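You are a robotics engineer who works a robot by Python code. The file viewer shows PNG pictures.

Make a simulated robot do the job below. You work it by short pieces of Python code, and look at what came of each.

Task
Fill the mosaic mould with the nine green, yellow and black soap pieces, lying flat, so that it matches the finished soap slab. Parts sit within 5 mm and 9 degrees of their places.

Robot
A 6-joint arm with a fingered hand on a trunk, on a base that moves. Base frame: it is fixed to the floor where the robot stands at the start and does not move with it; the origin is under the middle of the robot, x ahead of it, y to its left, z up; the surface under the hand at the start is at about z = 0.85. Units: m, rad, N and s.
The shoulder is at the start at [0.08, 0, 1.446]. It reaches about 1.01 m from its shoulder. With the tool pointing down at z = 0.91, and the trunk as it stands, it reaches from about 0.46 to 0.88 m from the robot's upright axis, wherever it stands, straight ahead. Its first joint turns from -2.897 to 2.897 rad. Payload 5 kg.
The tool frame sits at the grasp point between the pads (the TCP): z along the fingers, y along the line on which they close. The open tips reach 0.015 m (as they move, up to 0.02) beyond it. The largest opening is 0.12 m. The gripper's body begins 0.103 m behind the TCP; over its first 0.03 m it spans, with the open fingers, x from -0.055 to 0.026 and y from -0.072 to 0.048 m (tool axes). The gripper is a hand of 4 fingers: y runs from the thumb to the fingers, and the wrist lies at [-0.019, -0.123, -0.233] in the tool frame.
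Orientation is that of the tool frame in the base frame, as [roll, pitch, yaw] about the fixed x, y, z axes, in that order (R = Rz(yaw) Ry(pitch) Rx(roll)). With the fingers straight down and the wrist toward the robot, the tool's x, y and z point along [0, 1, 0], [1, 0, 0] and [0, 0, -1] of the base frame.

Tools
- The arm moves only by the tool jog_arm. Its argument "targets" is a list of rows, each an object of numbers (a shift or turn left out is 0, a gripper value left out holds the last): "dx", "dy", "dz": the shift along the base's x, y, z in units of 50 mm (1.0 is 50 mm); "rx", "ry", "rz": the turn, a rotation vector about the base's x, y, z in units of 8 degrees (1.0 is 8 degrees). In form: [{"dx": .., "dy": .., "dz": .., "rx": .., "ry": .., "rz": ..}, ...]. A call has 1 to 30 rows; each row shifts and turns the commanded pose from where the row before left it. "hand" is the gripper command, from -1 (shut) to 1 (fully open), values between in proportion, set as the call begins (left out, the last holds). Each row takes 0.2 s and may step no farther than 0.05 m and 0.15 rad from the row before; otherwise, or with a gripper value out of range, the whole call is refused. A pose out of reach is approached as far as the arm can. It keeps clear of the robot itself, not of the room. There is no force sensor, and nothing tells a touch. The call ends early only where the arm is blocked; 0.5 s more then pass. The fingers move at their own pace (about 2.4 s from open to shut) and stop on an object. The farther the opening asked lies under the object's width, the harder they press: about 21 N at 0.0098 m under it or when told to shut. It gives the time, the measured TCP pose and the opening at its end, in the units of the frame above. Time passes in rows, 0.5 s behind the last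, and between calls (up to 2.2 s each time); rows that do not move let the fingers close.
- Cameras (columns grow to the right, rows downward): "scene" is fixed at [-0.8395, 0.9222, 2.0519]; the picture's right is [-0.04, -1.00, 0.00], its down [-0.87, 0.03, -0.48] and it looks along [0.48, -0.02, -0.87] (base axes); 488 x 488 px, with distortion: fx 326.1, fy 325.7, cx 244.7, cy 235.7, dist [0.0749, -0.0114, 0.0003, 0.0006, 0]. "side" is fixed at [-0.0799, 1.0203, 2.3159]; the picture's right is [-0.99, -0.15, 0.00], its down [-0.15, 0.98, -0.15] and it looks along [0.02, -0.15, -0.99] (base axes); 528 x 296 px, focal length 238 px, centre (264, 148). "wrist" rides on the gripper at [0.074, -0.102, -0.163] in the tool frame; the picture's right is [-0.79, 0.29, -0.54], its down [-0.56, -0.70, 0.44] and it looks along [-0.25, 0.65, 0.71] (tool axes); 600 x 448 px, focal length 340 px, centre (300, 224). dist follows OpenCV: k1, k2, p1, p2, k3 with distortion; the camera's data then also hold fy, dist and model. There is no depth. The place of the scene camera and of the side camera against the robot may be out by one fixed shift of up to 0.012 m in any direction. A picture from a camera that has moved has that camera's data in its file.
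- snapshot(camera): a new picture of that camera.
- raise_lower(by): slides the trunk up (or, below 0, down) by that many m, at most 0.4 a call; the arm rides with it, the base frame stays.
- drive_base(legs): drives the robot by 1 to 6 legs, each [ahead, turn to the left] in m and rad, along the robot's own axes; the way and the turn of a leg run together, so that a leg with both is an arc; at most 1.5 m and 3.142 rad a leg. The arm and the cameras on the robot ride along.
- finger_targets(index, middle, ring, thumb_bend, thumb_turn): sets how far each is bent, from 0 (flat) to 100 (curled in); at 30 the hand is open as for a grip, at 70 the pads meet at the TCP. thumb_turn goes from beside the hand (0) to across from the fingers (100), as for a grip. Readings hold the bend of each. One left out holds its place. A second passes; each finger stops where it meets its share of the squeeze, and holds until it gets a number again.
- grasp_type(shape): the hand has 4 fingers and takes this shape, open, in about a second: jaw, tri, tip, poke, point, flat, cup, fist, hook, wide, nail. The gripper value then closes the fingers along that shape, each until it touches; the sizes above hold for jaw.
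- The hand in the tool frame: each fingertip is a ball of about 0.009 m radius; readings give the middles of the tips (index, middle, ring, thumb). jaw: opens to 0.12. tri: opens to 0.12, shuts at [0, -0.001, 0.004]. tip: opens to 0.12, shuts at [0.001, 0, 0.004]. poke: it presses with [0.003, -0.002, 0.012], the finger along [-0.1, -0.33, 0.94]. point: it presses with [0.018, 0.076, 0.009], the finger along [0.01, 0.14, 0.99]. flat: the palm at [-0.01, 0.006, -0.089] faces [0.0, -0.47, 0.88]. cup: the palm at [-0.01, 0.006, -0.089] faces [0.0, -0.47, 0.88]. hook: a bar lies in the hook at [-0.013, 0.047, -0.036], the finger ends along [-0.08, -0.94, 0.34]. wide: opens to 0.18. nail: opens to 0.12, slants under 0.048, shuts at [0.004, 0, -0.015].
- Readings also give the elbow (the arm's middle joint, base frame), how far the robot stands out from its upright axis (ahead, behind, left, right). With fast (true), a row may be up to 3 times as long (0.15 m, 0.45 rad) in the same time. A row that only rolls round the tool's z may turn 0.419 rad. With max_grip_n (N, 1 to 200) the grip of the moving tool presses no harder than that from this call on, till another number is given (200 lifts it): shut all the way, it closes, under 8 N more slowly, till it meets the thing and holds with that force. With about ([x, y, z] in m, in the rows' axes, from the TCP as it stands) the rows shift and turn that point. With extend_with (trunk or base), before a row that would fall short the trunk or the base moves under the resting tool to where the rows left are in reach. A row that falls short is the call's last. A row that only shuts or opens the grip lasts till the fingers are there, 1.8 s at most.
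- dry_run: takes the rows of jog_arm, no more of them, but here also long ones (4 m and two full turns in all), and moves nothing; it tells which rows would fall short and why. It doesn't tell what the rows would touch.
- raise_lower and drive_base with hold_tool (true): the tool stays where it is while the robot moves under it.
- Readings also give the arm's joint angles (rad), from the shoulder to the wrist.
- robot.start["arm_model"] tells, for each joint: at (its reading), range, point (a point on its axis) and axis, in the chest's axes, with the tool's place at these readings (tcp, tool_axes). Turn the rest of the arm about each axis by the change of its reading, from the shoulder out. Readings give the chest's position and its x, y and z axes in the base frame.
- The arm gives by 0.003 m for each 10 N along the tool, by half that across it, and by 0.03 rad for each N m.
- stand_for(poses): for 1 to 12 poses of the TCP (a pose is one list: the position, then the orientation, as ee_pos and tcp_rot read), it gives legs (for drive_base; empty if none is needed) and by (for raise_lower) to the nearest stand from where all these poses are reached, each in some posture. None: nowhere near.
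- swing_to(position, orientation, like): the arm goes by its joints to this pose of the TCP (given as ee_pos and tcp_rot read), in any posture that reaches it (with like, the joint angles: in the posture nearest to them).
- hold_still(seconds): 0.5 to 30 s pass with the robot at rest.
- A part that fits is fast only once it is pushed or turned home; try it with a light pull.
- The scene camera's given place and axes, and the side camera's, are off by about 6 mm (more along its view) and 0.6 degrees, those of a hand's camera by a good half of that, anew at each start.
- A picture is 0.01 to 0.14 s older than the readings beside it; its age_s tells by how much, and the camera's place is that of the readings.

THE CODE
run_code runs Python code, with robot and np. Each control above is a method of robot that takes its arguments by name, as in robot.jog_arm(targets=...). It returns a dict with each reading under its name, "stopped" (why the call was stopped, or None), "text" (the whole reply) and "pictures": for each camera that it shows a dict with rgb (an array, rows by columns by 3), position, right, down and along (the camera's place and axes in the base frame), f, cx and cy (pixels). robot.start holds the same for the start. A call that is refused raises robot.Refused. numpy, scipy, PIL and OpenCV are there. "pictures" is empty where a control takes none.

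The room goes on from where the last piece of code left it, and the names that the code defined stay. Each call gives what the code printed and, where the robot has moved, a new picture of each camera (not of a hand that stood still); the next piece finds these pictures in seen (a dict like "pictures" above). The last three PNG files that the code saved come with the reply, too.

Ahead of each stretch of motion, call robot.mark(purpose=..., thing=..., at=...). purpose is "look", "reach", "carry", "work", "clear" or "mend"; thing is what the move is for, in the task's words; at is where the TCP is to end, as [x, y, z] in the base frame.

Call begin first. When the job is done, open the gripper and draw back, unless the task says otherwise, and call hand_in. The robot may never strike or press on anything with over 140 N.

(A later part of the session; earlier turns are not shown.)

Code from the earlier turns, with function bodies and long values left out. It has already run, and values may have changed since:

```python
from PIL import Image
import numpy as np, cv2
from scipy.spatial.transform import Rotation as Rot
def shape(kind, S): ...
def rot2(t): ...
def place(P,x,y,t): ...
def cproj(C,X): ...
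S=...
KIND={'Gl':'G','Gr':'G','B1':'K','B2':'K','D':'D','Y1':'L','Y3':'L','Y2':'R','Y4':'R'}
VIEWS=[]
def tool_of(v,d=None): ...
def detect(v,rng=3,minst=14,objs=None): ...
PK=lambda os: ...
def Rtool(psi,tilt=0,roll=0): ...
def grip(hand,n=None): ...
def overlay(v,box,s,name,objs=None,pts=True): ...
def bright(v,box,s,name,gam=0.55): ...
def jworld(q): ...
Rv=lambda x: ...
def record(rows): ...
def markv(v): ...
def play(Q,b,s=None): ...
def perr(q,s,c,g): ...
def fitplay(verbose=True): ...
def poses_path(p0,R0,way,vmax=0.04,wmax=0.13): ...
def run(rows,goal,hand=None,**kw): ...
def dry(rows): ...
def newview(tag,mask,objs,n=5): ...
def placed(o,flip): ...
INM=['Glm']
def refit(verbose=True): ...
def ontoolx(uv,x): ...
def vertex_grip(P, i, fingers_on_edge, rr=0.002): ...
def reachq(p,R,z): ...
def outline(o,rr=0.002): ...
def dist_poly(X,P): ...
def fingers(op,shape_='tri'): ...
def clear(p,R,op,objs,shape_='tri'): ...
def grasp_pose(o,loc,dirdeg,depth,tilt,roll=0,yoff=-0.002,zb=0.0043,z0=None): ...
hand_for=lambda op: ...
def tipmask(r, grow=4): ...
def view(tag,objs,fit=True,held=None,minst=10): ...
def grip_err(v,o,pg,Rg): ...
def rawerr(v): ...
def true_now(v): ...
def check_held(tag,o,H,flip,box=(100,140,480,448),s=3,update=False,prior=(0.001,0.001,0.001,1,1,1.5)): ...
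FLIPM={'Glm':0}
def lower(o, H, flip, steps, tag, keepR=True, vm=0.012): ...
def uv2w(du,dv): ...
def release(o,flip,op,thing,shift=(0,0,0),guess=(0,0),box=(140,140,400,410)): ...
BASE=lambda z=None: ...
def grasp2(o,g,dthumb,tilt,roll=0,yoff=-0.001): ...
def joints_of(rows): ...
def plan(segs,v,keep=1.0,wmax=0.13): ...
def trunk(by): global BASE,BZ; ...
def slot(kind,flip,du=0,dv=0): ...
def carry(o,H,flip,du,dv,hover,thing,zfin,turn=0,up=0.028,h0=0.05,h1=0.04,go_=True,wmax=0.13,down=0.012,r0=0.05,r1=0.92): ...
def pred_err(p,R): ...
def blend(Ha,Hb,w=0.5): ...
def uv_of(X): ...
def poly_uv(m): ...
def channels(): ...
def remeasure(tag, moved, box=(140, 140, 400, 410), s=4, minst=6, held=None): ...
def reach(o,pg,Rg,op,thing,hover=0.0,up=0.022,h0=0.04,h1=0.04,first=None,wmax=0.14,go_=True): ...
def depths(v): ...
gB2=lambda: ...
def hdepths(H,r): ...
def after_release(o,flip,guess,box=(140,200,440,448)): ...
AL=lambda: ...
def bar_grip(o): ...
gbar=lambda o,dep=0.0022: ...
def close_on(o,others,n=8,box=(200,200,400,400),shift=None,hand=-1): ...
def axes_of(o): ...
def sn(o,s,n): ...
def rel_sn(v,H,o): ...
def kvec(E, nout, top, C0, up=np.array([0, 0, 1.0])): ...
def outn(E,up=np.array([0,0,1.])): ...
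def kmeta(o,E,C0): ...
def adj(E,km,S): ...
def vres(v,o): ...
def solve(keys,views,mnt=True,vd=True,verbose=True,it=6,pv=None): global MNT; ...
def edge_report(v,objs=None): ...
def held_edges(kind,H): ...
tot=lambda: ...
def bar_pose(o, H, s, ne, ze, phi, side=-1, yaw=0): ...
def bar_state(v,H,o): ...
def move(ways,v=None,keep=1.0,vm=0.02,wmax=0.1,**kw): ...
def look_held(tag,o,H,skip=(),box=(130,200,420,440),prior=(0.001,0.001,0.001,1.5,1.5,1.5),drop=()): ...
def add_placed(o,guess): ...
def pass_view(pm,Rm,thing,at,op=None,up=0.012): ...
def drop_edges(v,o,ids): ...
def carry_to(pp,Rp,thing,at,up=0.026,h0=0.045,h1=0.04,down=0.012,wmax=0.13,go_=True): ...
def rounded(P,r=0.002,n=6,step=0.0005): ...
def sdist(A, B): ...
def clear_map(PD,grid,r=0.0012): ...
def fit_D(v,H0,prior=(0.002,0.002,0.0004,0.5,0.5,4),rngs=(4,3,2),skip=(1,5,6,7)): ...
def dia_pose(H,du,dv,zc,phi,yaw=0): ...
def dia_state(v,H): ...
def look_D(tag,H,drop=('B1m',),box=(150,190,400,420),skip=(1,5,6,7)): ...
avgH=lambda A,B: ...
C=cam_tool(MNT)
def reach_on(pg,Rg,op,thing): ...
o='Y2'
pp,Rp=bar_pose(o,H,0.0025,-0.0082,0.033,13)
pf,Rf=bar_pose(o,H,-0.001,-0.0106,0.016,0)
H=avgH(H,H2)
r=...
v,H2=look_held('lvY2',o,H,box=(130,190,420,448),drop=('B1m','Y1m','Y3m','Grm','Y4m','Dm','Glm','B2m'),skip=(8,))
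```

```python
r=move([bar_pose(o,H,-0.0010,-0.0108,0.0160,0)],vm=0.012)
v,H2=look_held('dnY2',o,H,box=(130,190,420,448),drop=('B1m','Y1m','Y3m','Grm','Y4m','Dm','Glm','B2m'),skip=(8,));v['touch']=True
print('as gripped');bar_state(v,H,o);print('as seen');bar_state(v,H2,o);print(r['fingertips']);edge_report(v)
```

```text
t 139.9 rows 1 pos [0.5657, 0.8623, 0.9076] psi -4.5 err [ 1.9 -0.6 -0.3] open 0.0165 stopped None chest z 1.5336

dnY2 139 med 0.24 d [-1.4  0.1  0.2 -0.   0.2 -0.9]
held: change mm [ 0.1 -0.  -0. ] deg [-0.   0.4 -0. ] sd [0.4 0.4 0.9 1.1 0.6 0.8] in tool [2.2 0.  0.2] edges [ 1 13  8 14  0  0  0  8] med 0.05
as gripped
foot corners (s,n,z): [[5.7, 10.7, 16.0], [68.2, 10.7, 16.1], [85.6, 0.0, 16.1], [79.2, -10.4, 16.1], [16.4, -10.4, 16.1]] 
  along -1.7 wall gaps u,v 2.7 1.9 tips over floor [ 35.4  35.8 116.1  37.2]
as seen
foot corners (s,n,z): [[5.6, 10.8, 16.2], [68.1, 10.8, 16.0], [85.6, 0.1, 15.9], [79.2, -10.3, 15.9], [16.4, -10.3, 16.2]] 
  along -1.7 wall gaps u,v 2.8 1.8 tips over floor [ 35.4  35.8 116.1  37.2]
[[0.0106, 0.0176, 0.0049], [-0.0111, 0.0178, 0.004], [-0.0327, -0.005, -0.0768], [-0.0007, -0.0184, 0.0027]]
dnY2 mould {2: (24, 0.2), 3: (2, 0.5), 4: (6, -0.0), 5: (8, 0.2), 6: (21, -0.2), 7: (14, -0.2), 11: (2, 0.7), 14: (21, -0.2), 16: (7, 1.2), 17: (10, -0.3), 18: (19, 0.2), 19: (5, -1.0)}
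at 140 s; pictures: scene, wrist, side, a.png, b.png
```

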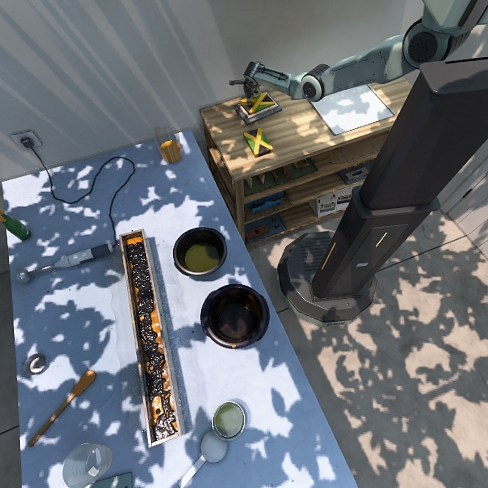

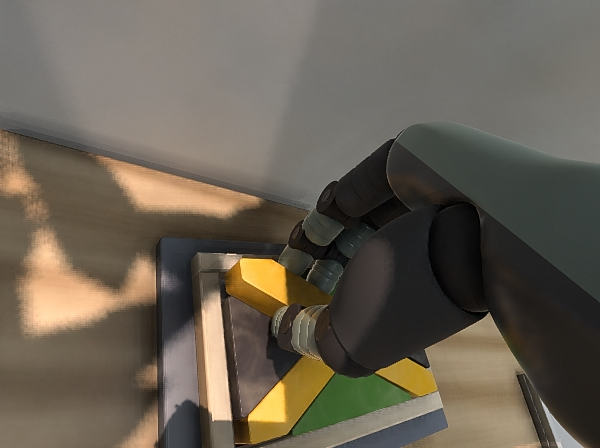

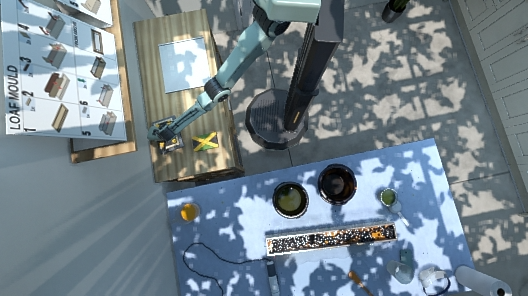

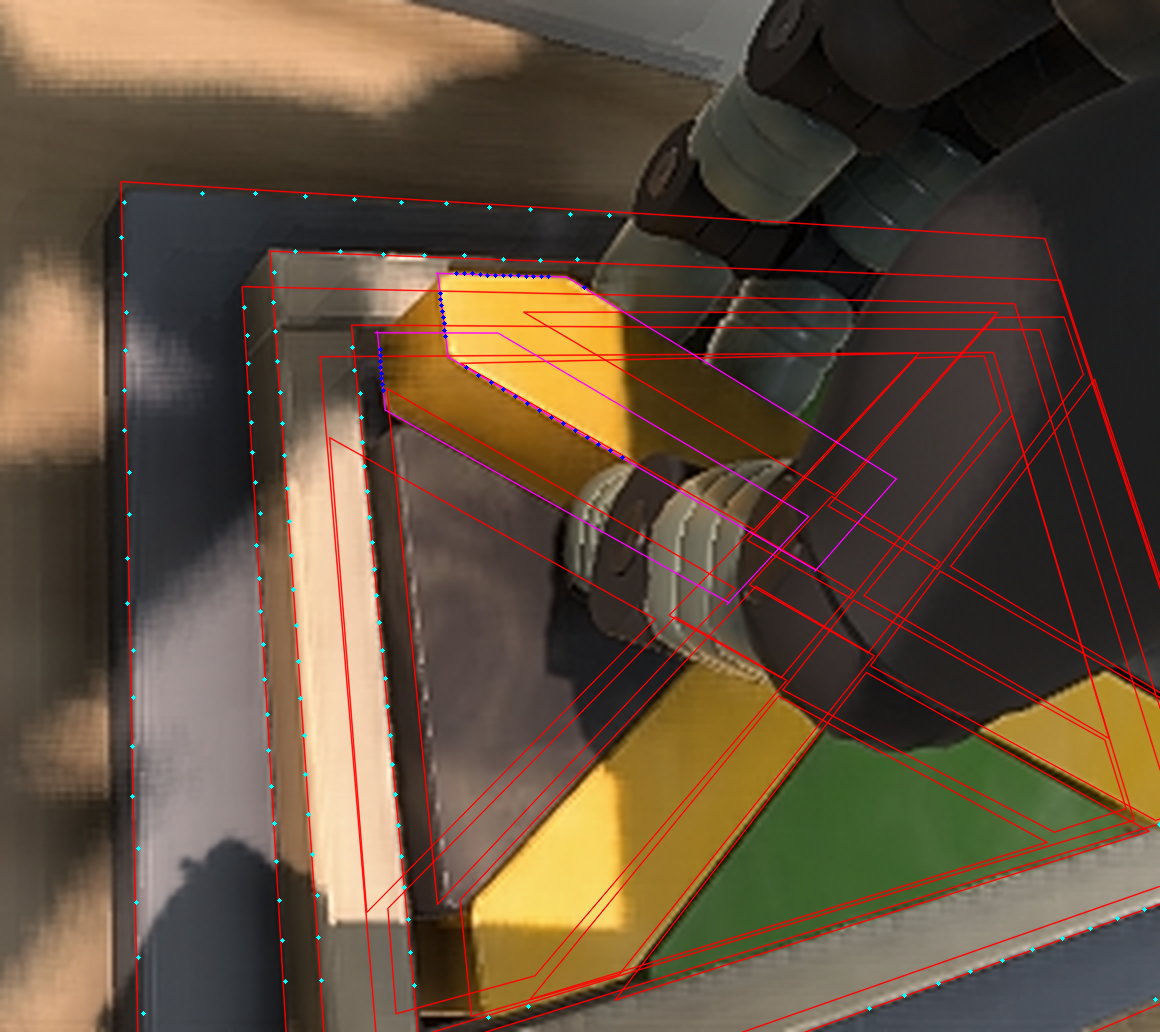

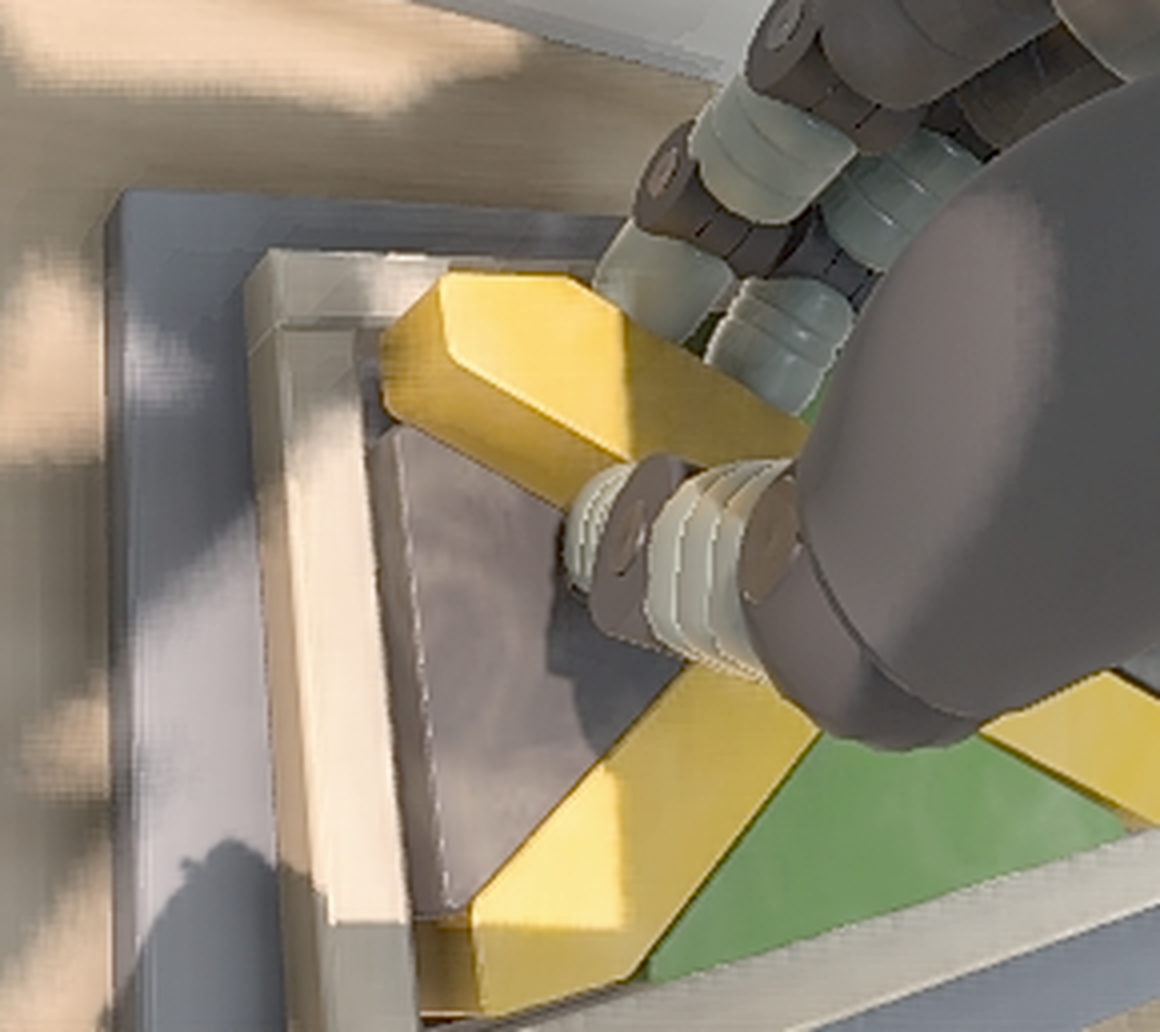

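```python
robot.mark(purpose='clear',thing='yellow soap bar',at=[0.5657,0.8623,0.9076])
r=grip(hand_for(0.030))
add_placed('Y2',sn('Y2',-0.0015,0.0))
v=view('relY2',['mould'],fit=True);v['touch']=True
overlay(v,(150,190,450,448),4,'a.png',objs=['mould']+INM,pts=False);bright(v,(150,190,450,448),4,'b.png')
```

```text
t 141.4 pos [0.5658, 0.8622, 0.9076] open 0.0281 bend [60.0, 60.0, 96.0, 61.0, 100.0] tips [[0.0109, 0.0239, 0.0046], [-0.0115, 0.0237, 0.0033], [-0.0326, -0.0081, -0.0666], [-0.0001, -0.0245, 0.0041]] stopped None

relY2 151 med 0.37 d [-0.9  0.3 -0.3 -0.3  0.1 -0.2]
at 141 s; pictures: scene, wrist, side, a.png, b.png
```

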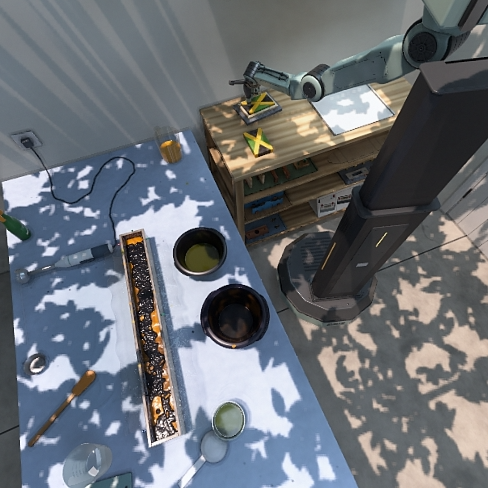

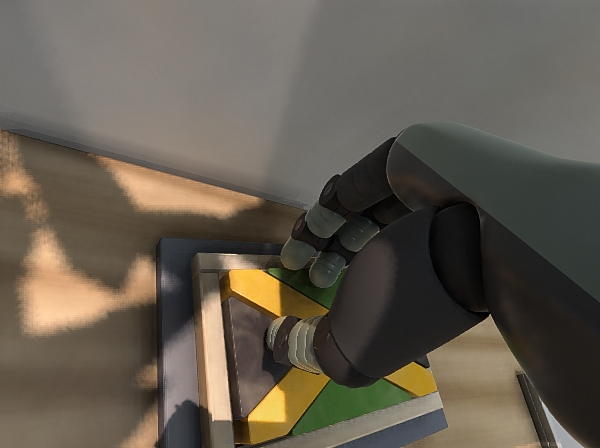

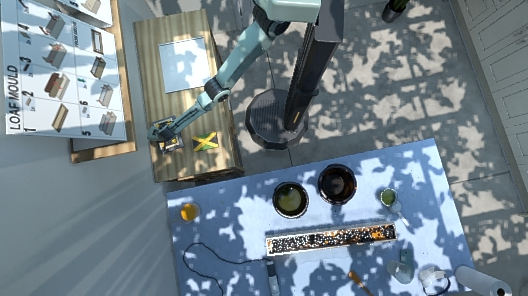

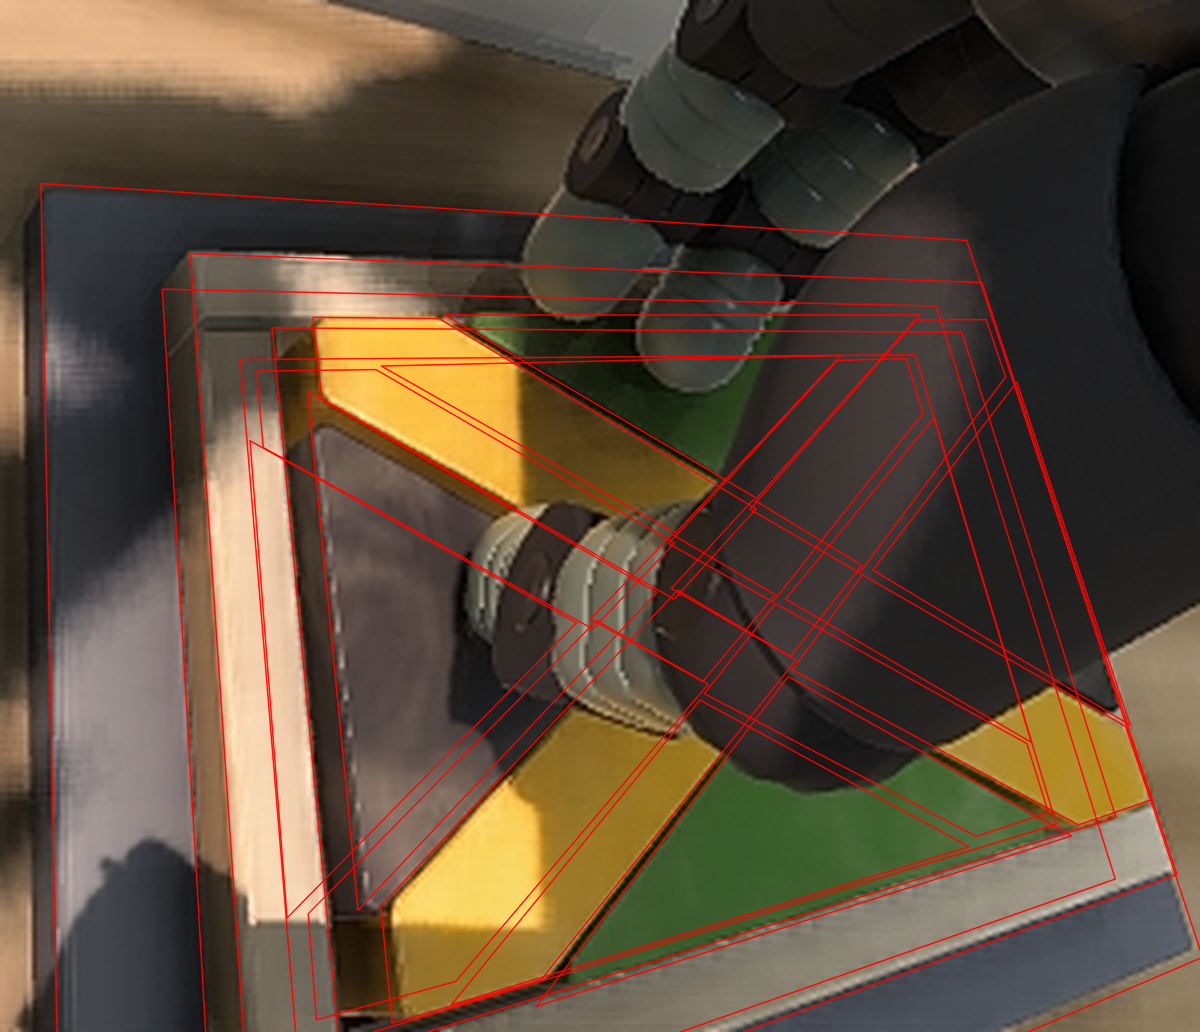

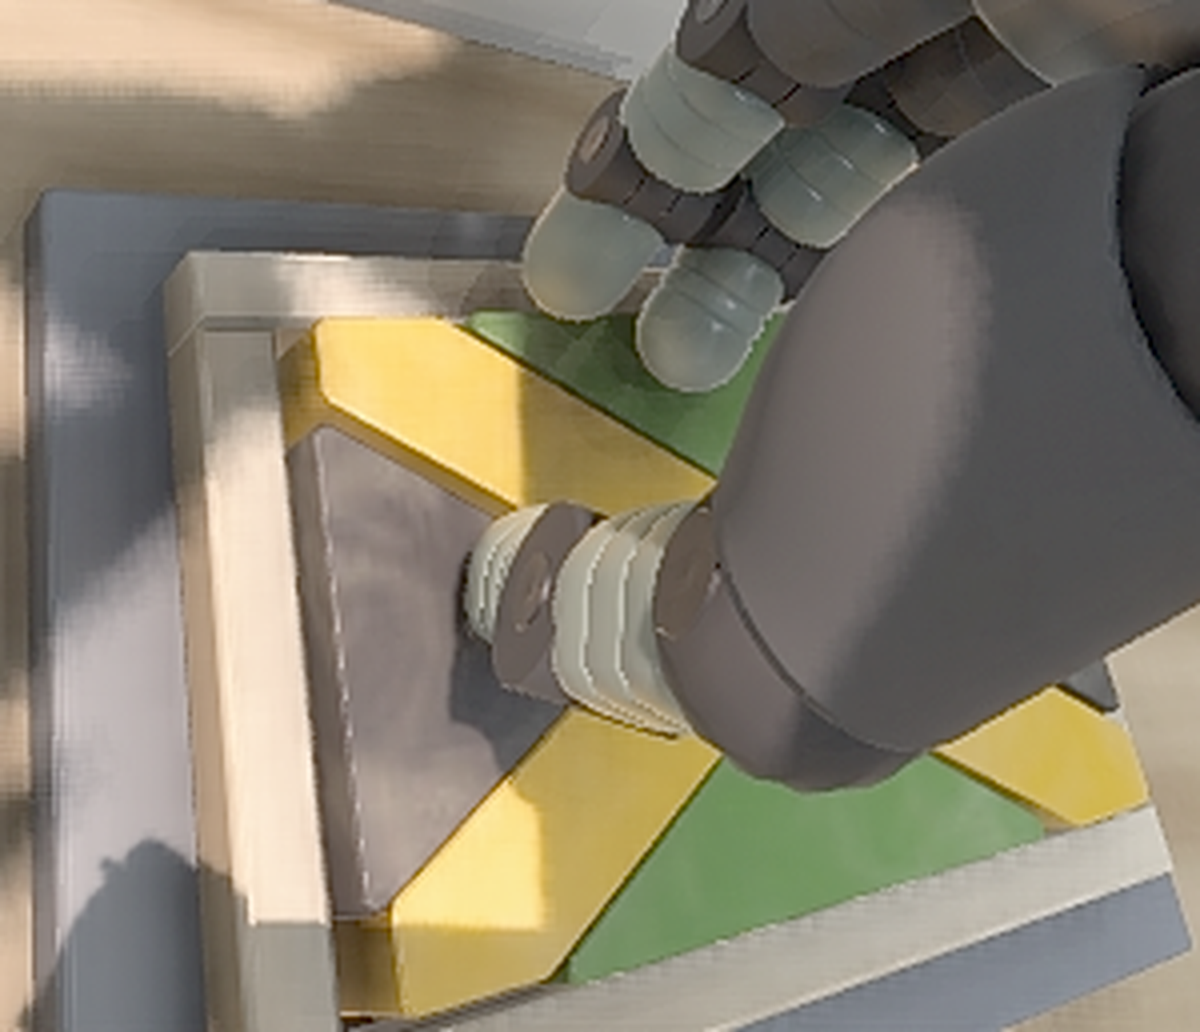

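```python
pts=np.array([np.r_[np.array([S['mx'],S['my']])+uv2w(u,w),S['zfl']+S['T']] for u,w in [(0,0),(-0.085,0.056),(-0.085,-0.056),(0.085,-0.056),(0.085,0.056)]]+[[S['sx'],S['sy'],S['zslab']]])
for pm,ps in [((0.53,0.72,1.01),15),((0.54,0.70,1.01),20),((0.55,0.70,1.01),30),((0.53,0.68,1.02),25),((0.55,0.72,1.0),25)]:
    R=Rtool(ps);print(pm,ps,np.round(cproj(C,(pts-np.array(pm))@R)).astype(int).tolist())
Image.fromarray(robot.start['pictures']['wrist']['rgb']).save('a.png')
```

```text
(0.53, 0.72, 1.01) 15 [[168, 229], [92, 139], [17, 250], [243, 318], [264, 216], [-296, 543]]
(0.54, 0.7, 1.01) 20 [[154, 214], [88, 122], [-3, 219], [222, 310], [255, 211], [-363, 476]]
(0.55, 0.7, 1.01) 30 [[166, 212], [122, 120], [20, 194], [216, 316], [267, 225], [-352, 377]]
(0.53, 0.68, 1.02) 25 [[160, 195], [108, 108], [18, 184], [215, 288], [256, 202], [-303, 366]]
(0.55, 0.72, 1.0) 25 [[171, 229], [114, 132], [15, 226], [233, 334], [274, 231], [-382, 478]]
at 141 s; pictures: a.png
```

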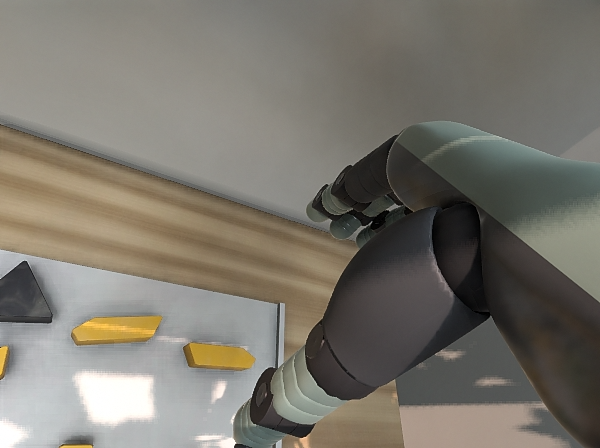

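```python
pm=np.array([0.515,0.742,1.015]);Rm=Rtool(15);print(np.round(cproj(C,(pts-pm)@Rm)).astype(int).tolist())
v=VIEWS[-1];p0,R0_,_=true_now(v);A=p0+[0,0,0.028];way=[(A,R0_)];rv=Rot.from_matrix(Rm@R0_.T).as_rotvec();B=np.r_[A[:2],A[2]+0.05]
for t in np.linspace(0,1,15)[1:]: way.append(((1-t)**2*A+2*t*(1-t)*B+t*t*pm,Rv(rv*t)@R0_))
rows,goal=plan([(way,0.03)],v,keep=0.5)
if dry(rows):
    robot.mark(purpose='clear',thing='mosaic mould',at=pm.tolist())
    r=run(rows,goal,hand=1.0)
v=view('final',['mould'],fit=True)
overlay(v,(30,120,310,380),4,'a.png',objs=['mould']+INM,pts=False);bright(v,(30,120,310,380),4,'b.png',gam=0.7)
```

```text
[[196, 240], [124, 155], [63, 262], [267, 325], [283, 226], [-194, 533]]
8 rows ok
t 143.5 rows 8 pos [0.5141, 0.7417, 1.0156] psi 15.1 err [-0.9 -0.3  0.6] open 0.1139 stopped None chest z 1.5326

final 255 med 0.14 d [ 0.2 -0.4  0.  -0.2  0.1 -0.6]
at 146 s; pictures: scene, wrist, side, a.png, b.png
```

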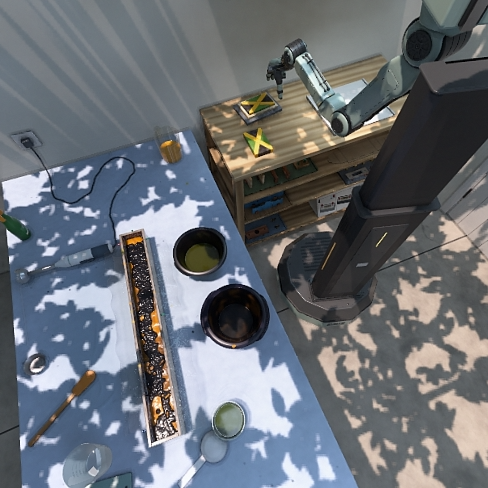

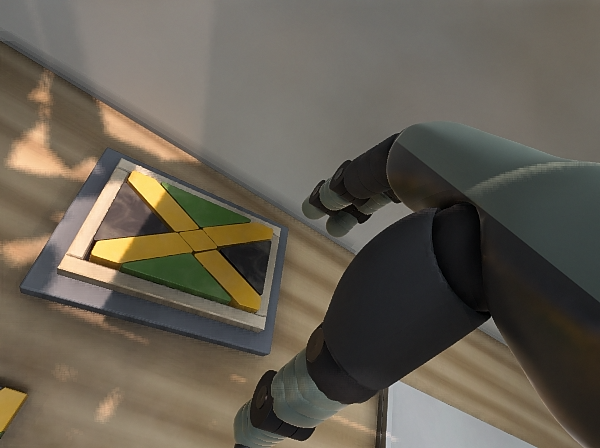

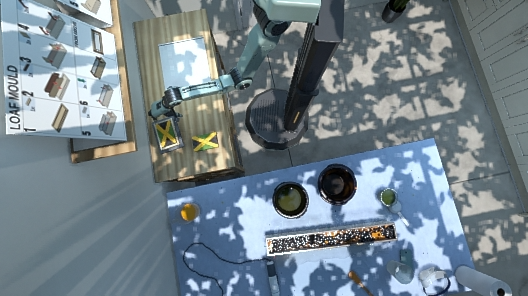

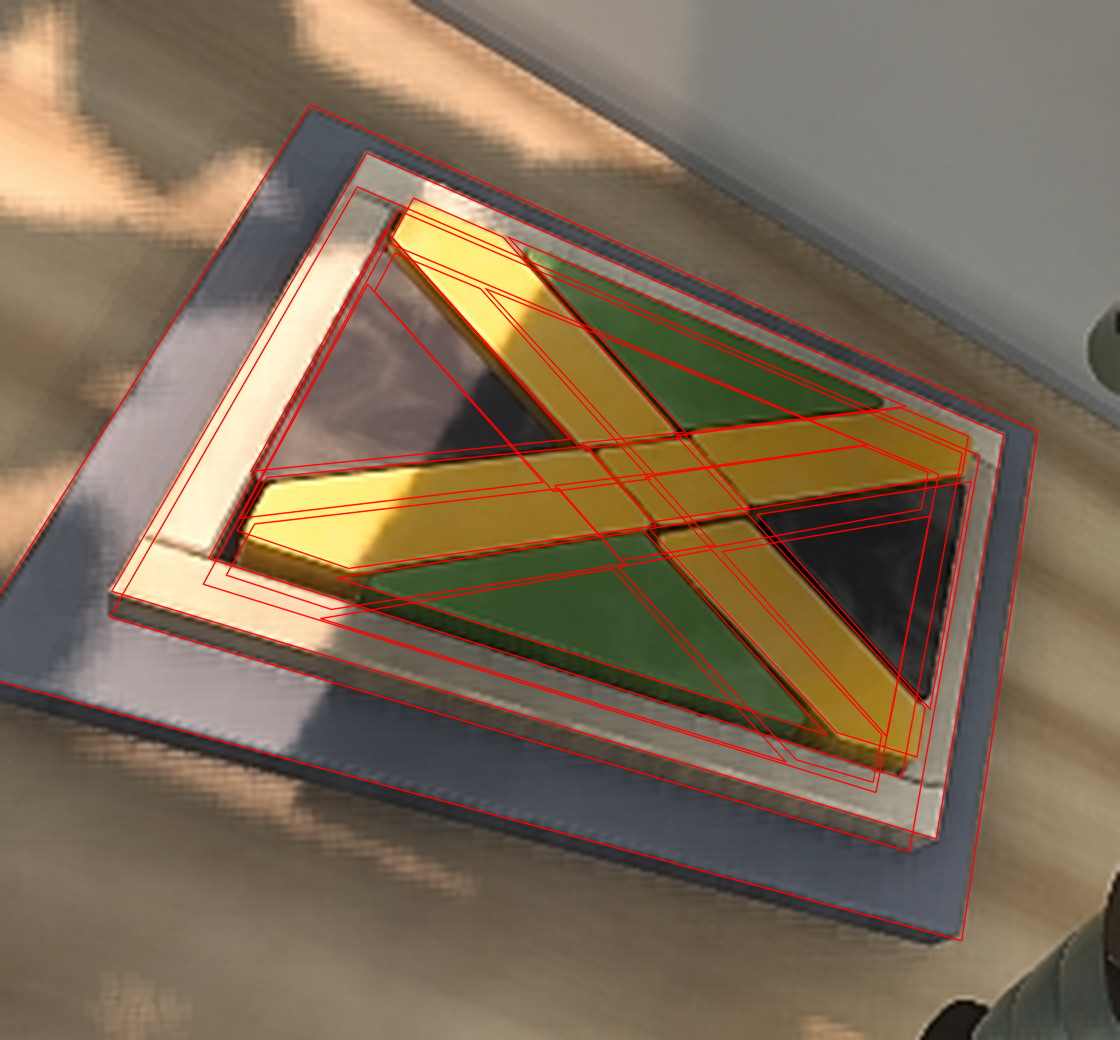

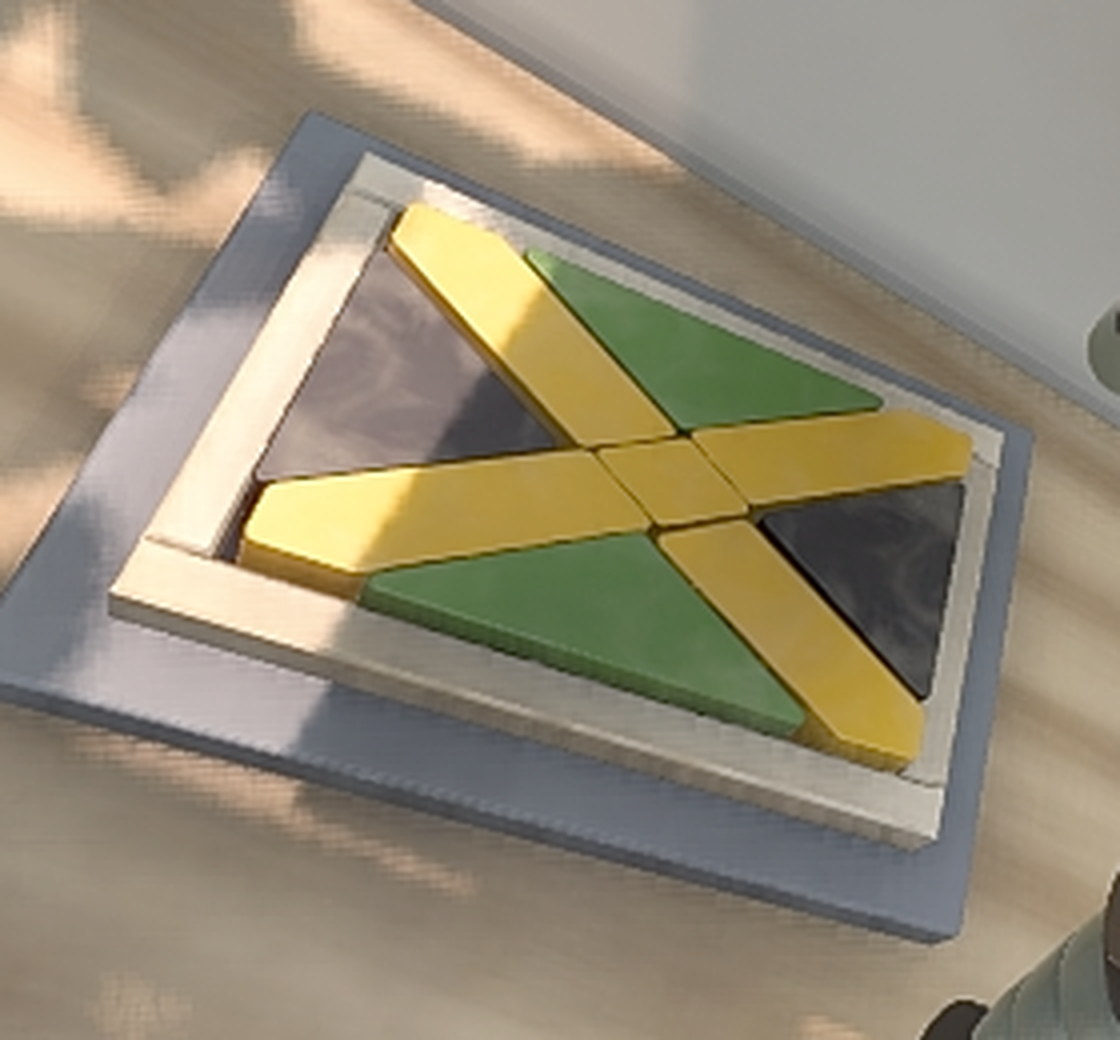

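```python
v=VIEWS[-1];p,R=tool_of(v)
def rect(vw,cx,cy,t,z,s=6,hu=95,hv=62):
    p,R=tool_of(vw);U,V=np.meshgrid((np.arange(2*hu*s)/s-hu)/1000,(hv-np.arange(2*hv*s)/s)/1000)
    X=np.c_[np.c_[U.ravel(),V.ravel()]@rot2(t).T+[cx,cy],np.full(U.size,z)];uv=cproj(C,(X-p)@R).reshape(U.shape+(2,)).astype(np.float32)-0.5
    im=cv2.remap(vw['p']['rgb'],uv[...,0],uv[...,1],cv2.INTER_CUBIC);return (255*(im/255.)**0.7).astype(np.uint8)
im=rect(v,S['mx'],S['my'],S['mt'],S['zfl']+S['T']).copy()
for m in INM:
    k=KIND[m[:-1]];P=uv_of(place(shape(k,S)[0],*slot(k,FLIPM[m])))*1000
    cv2.polylines(im,[np.round(np.c_[(P[:,0]+95)*6,(62-P[:,1])*6]).astype(np.int32)],True,(255,0,0),1,cv2.LINE_AA)
Image.fromarray(im).save('a.png')
sc=seen['scene']['rgb'][80:170,220:300];Image.fromarray(sc).resize((800,900),Image.LANCZOS).save('b.png')
st=robot.start['pictures']['scene']['rgb'];Image.fromarray(np.hstack([st,seen['scene']['rgb']])).save('c.png')
v=view('final2',['mould']+INM,fit=False)
for rng in (2,1.5): detect(v,rng,minst=6);solve(PK(INM),[v],mnt=False,verbose=False)
for k in INM: placed(k,FLIPM[k])
```

```text
Traceback (most recent call last):
  File "code108", line 14, in <module>
    for rng in (2,1.5): detect(v,rng,minst=6);solve(PK(INM),[v],mnt=False,verbose=False)
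                        ~~~~~~^^^^^^^^^^^^^^^
  File "code13", line 125, in detect
    C=cam_of(v);G={o:geom(o,S) for o in v['objs']};prs=[p for o in G for p in G[o][1]];obs={}
                     ~~~~^^^^^
  File "code13", line 114, in geom
    I=pl(rect(Li,Wi));O=pl(rect(Li+2*w,Wi+2*w));Bd=pl(rect(S['bl'],S['bw']))
         ~~~~^^^^^^^
TypeError: rect() missing 3 required positional arguments: 'cy', 't', and 'z'
at 150 s; pictures: a.png, b.png, c.png
```

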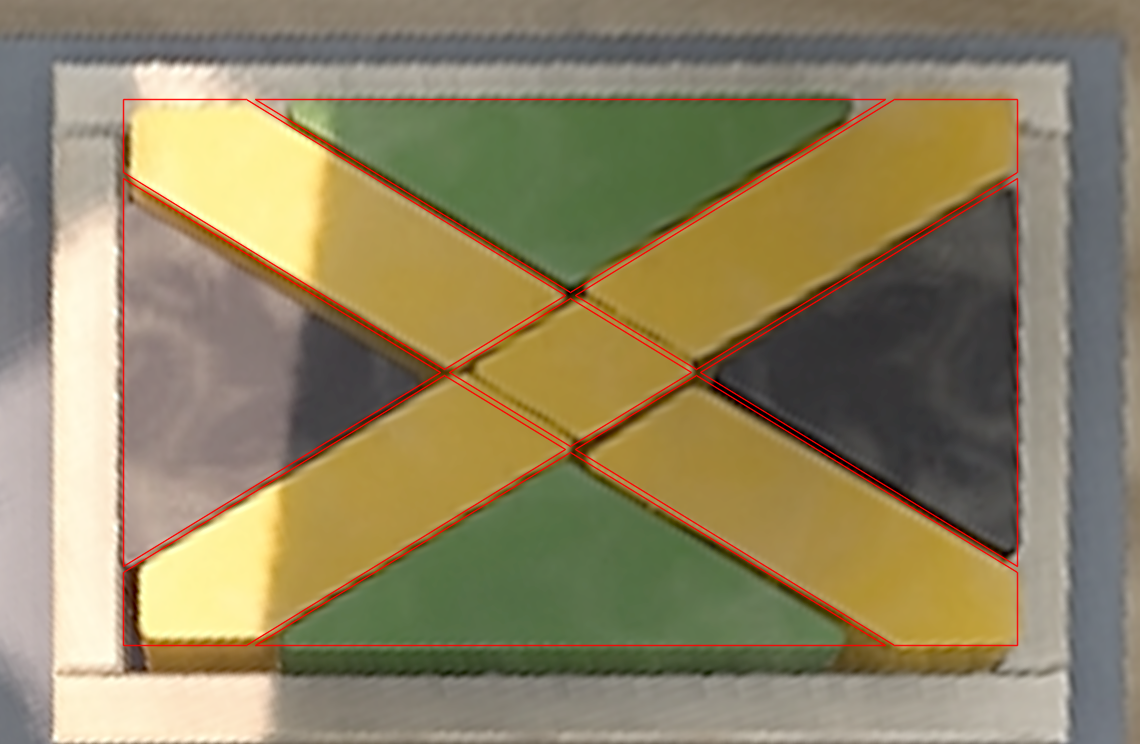

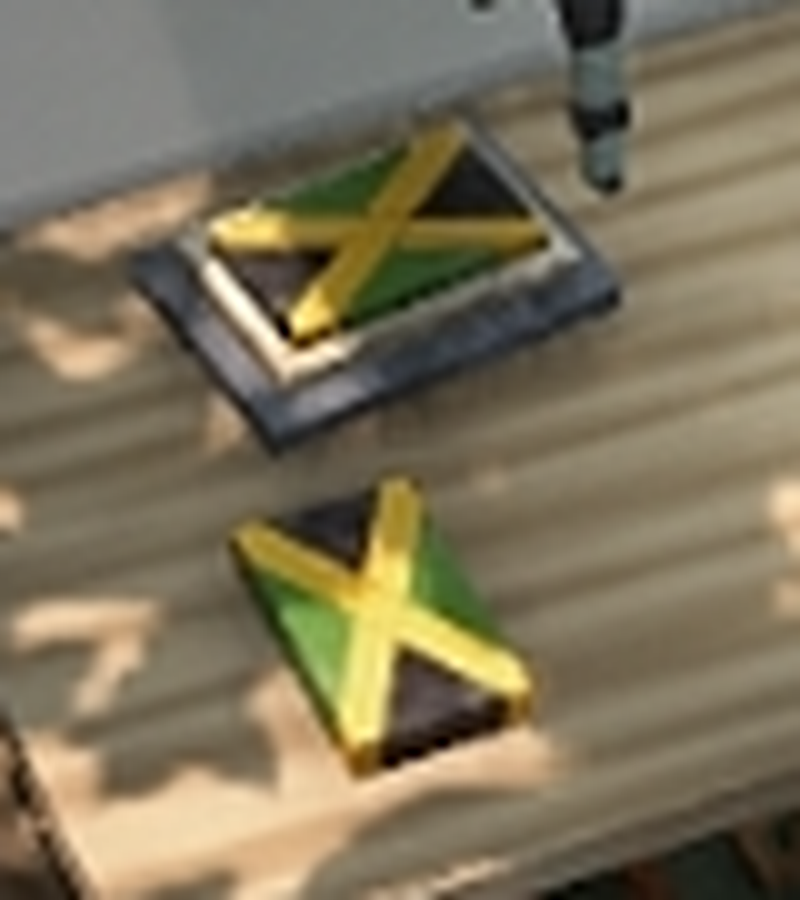

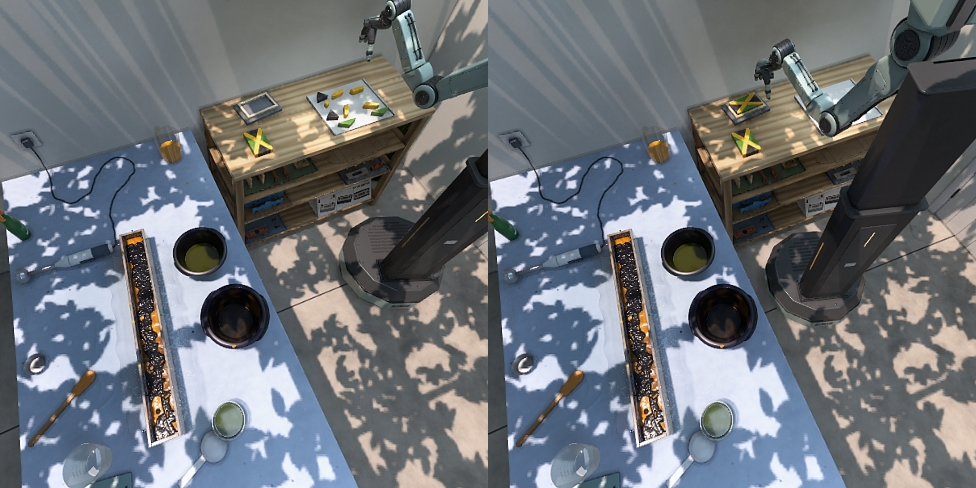

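Request:
hand_in()

```text
Handed in.
```

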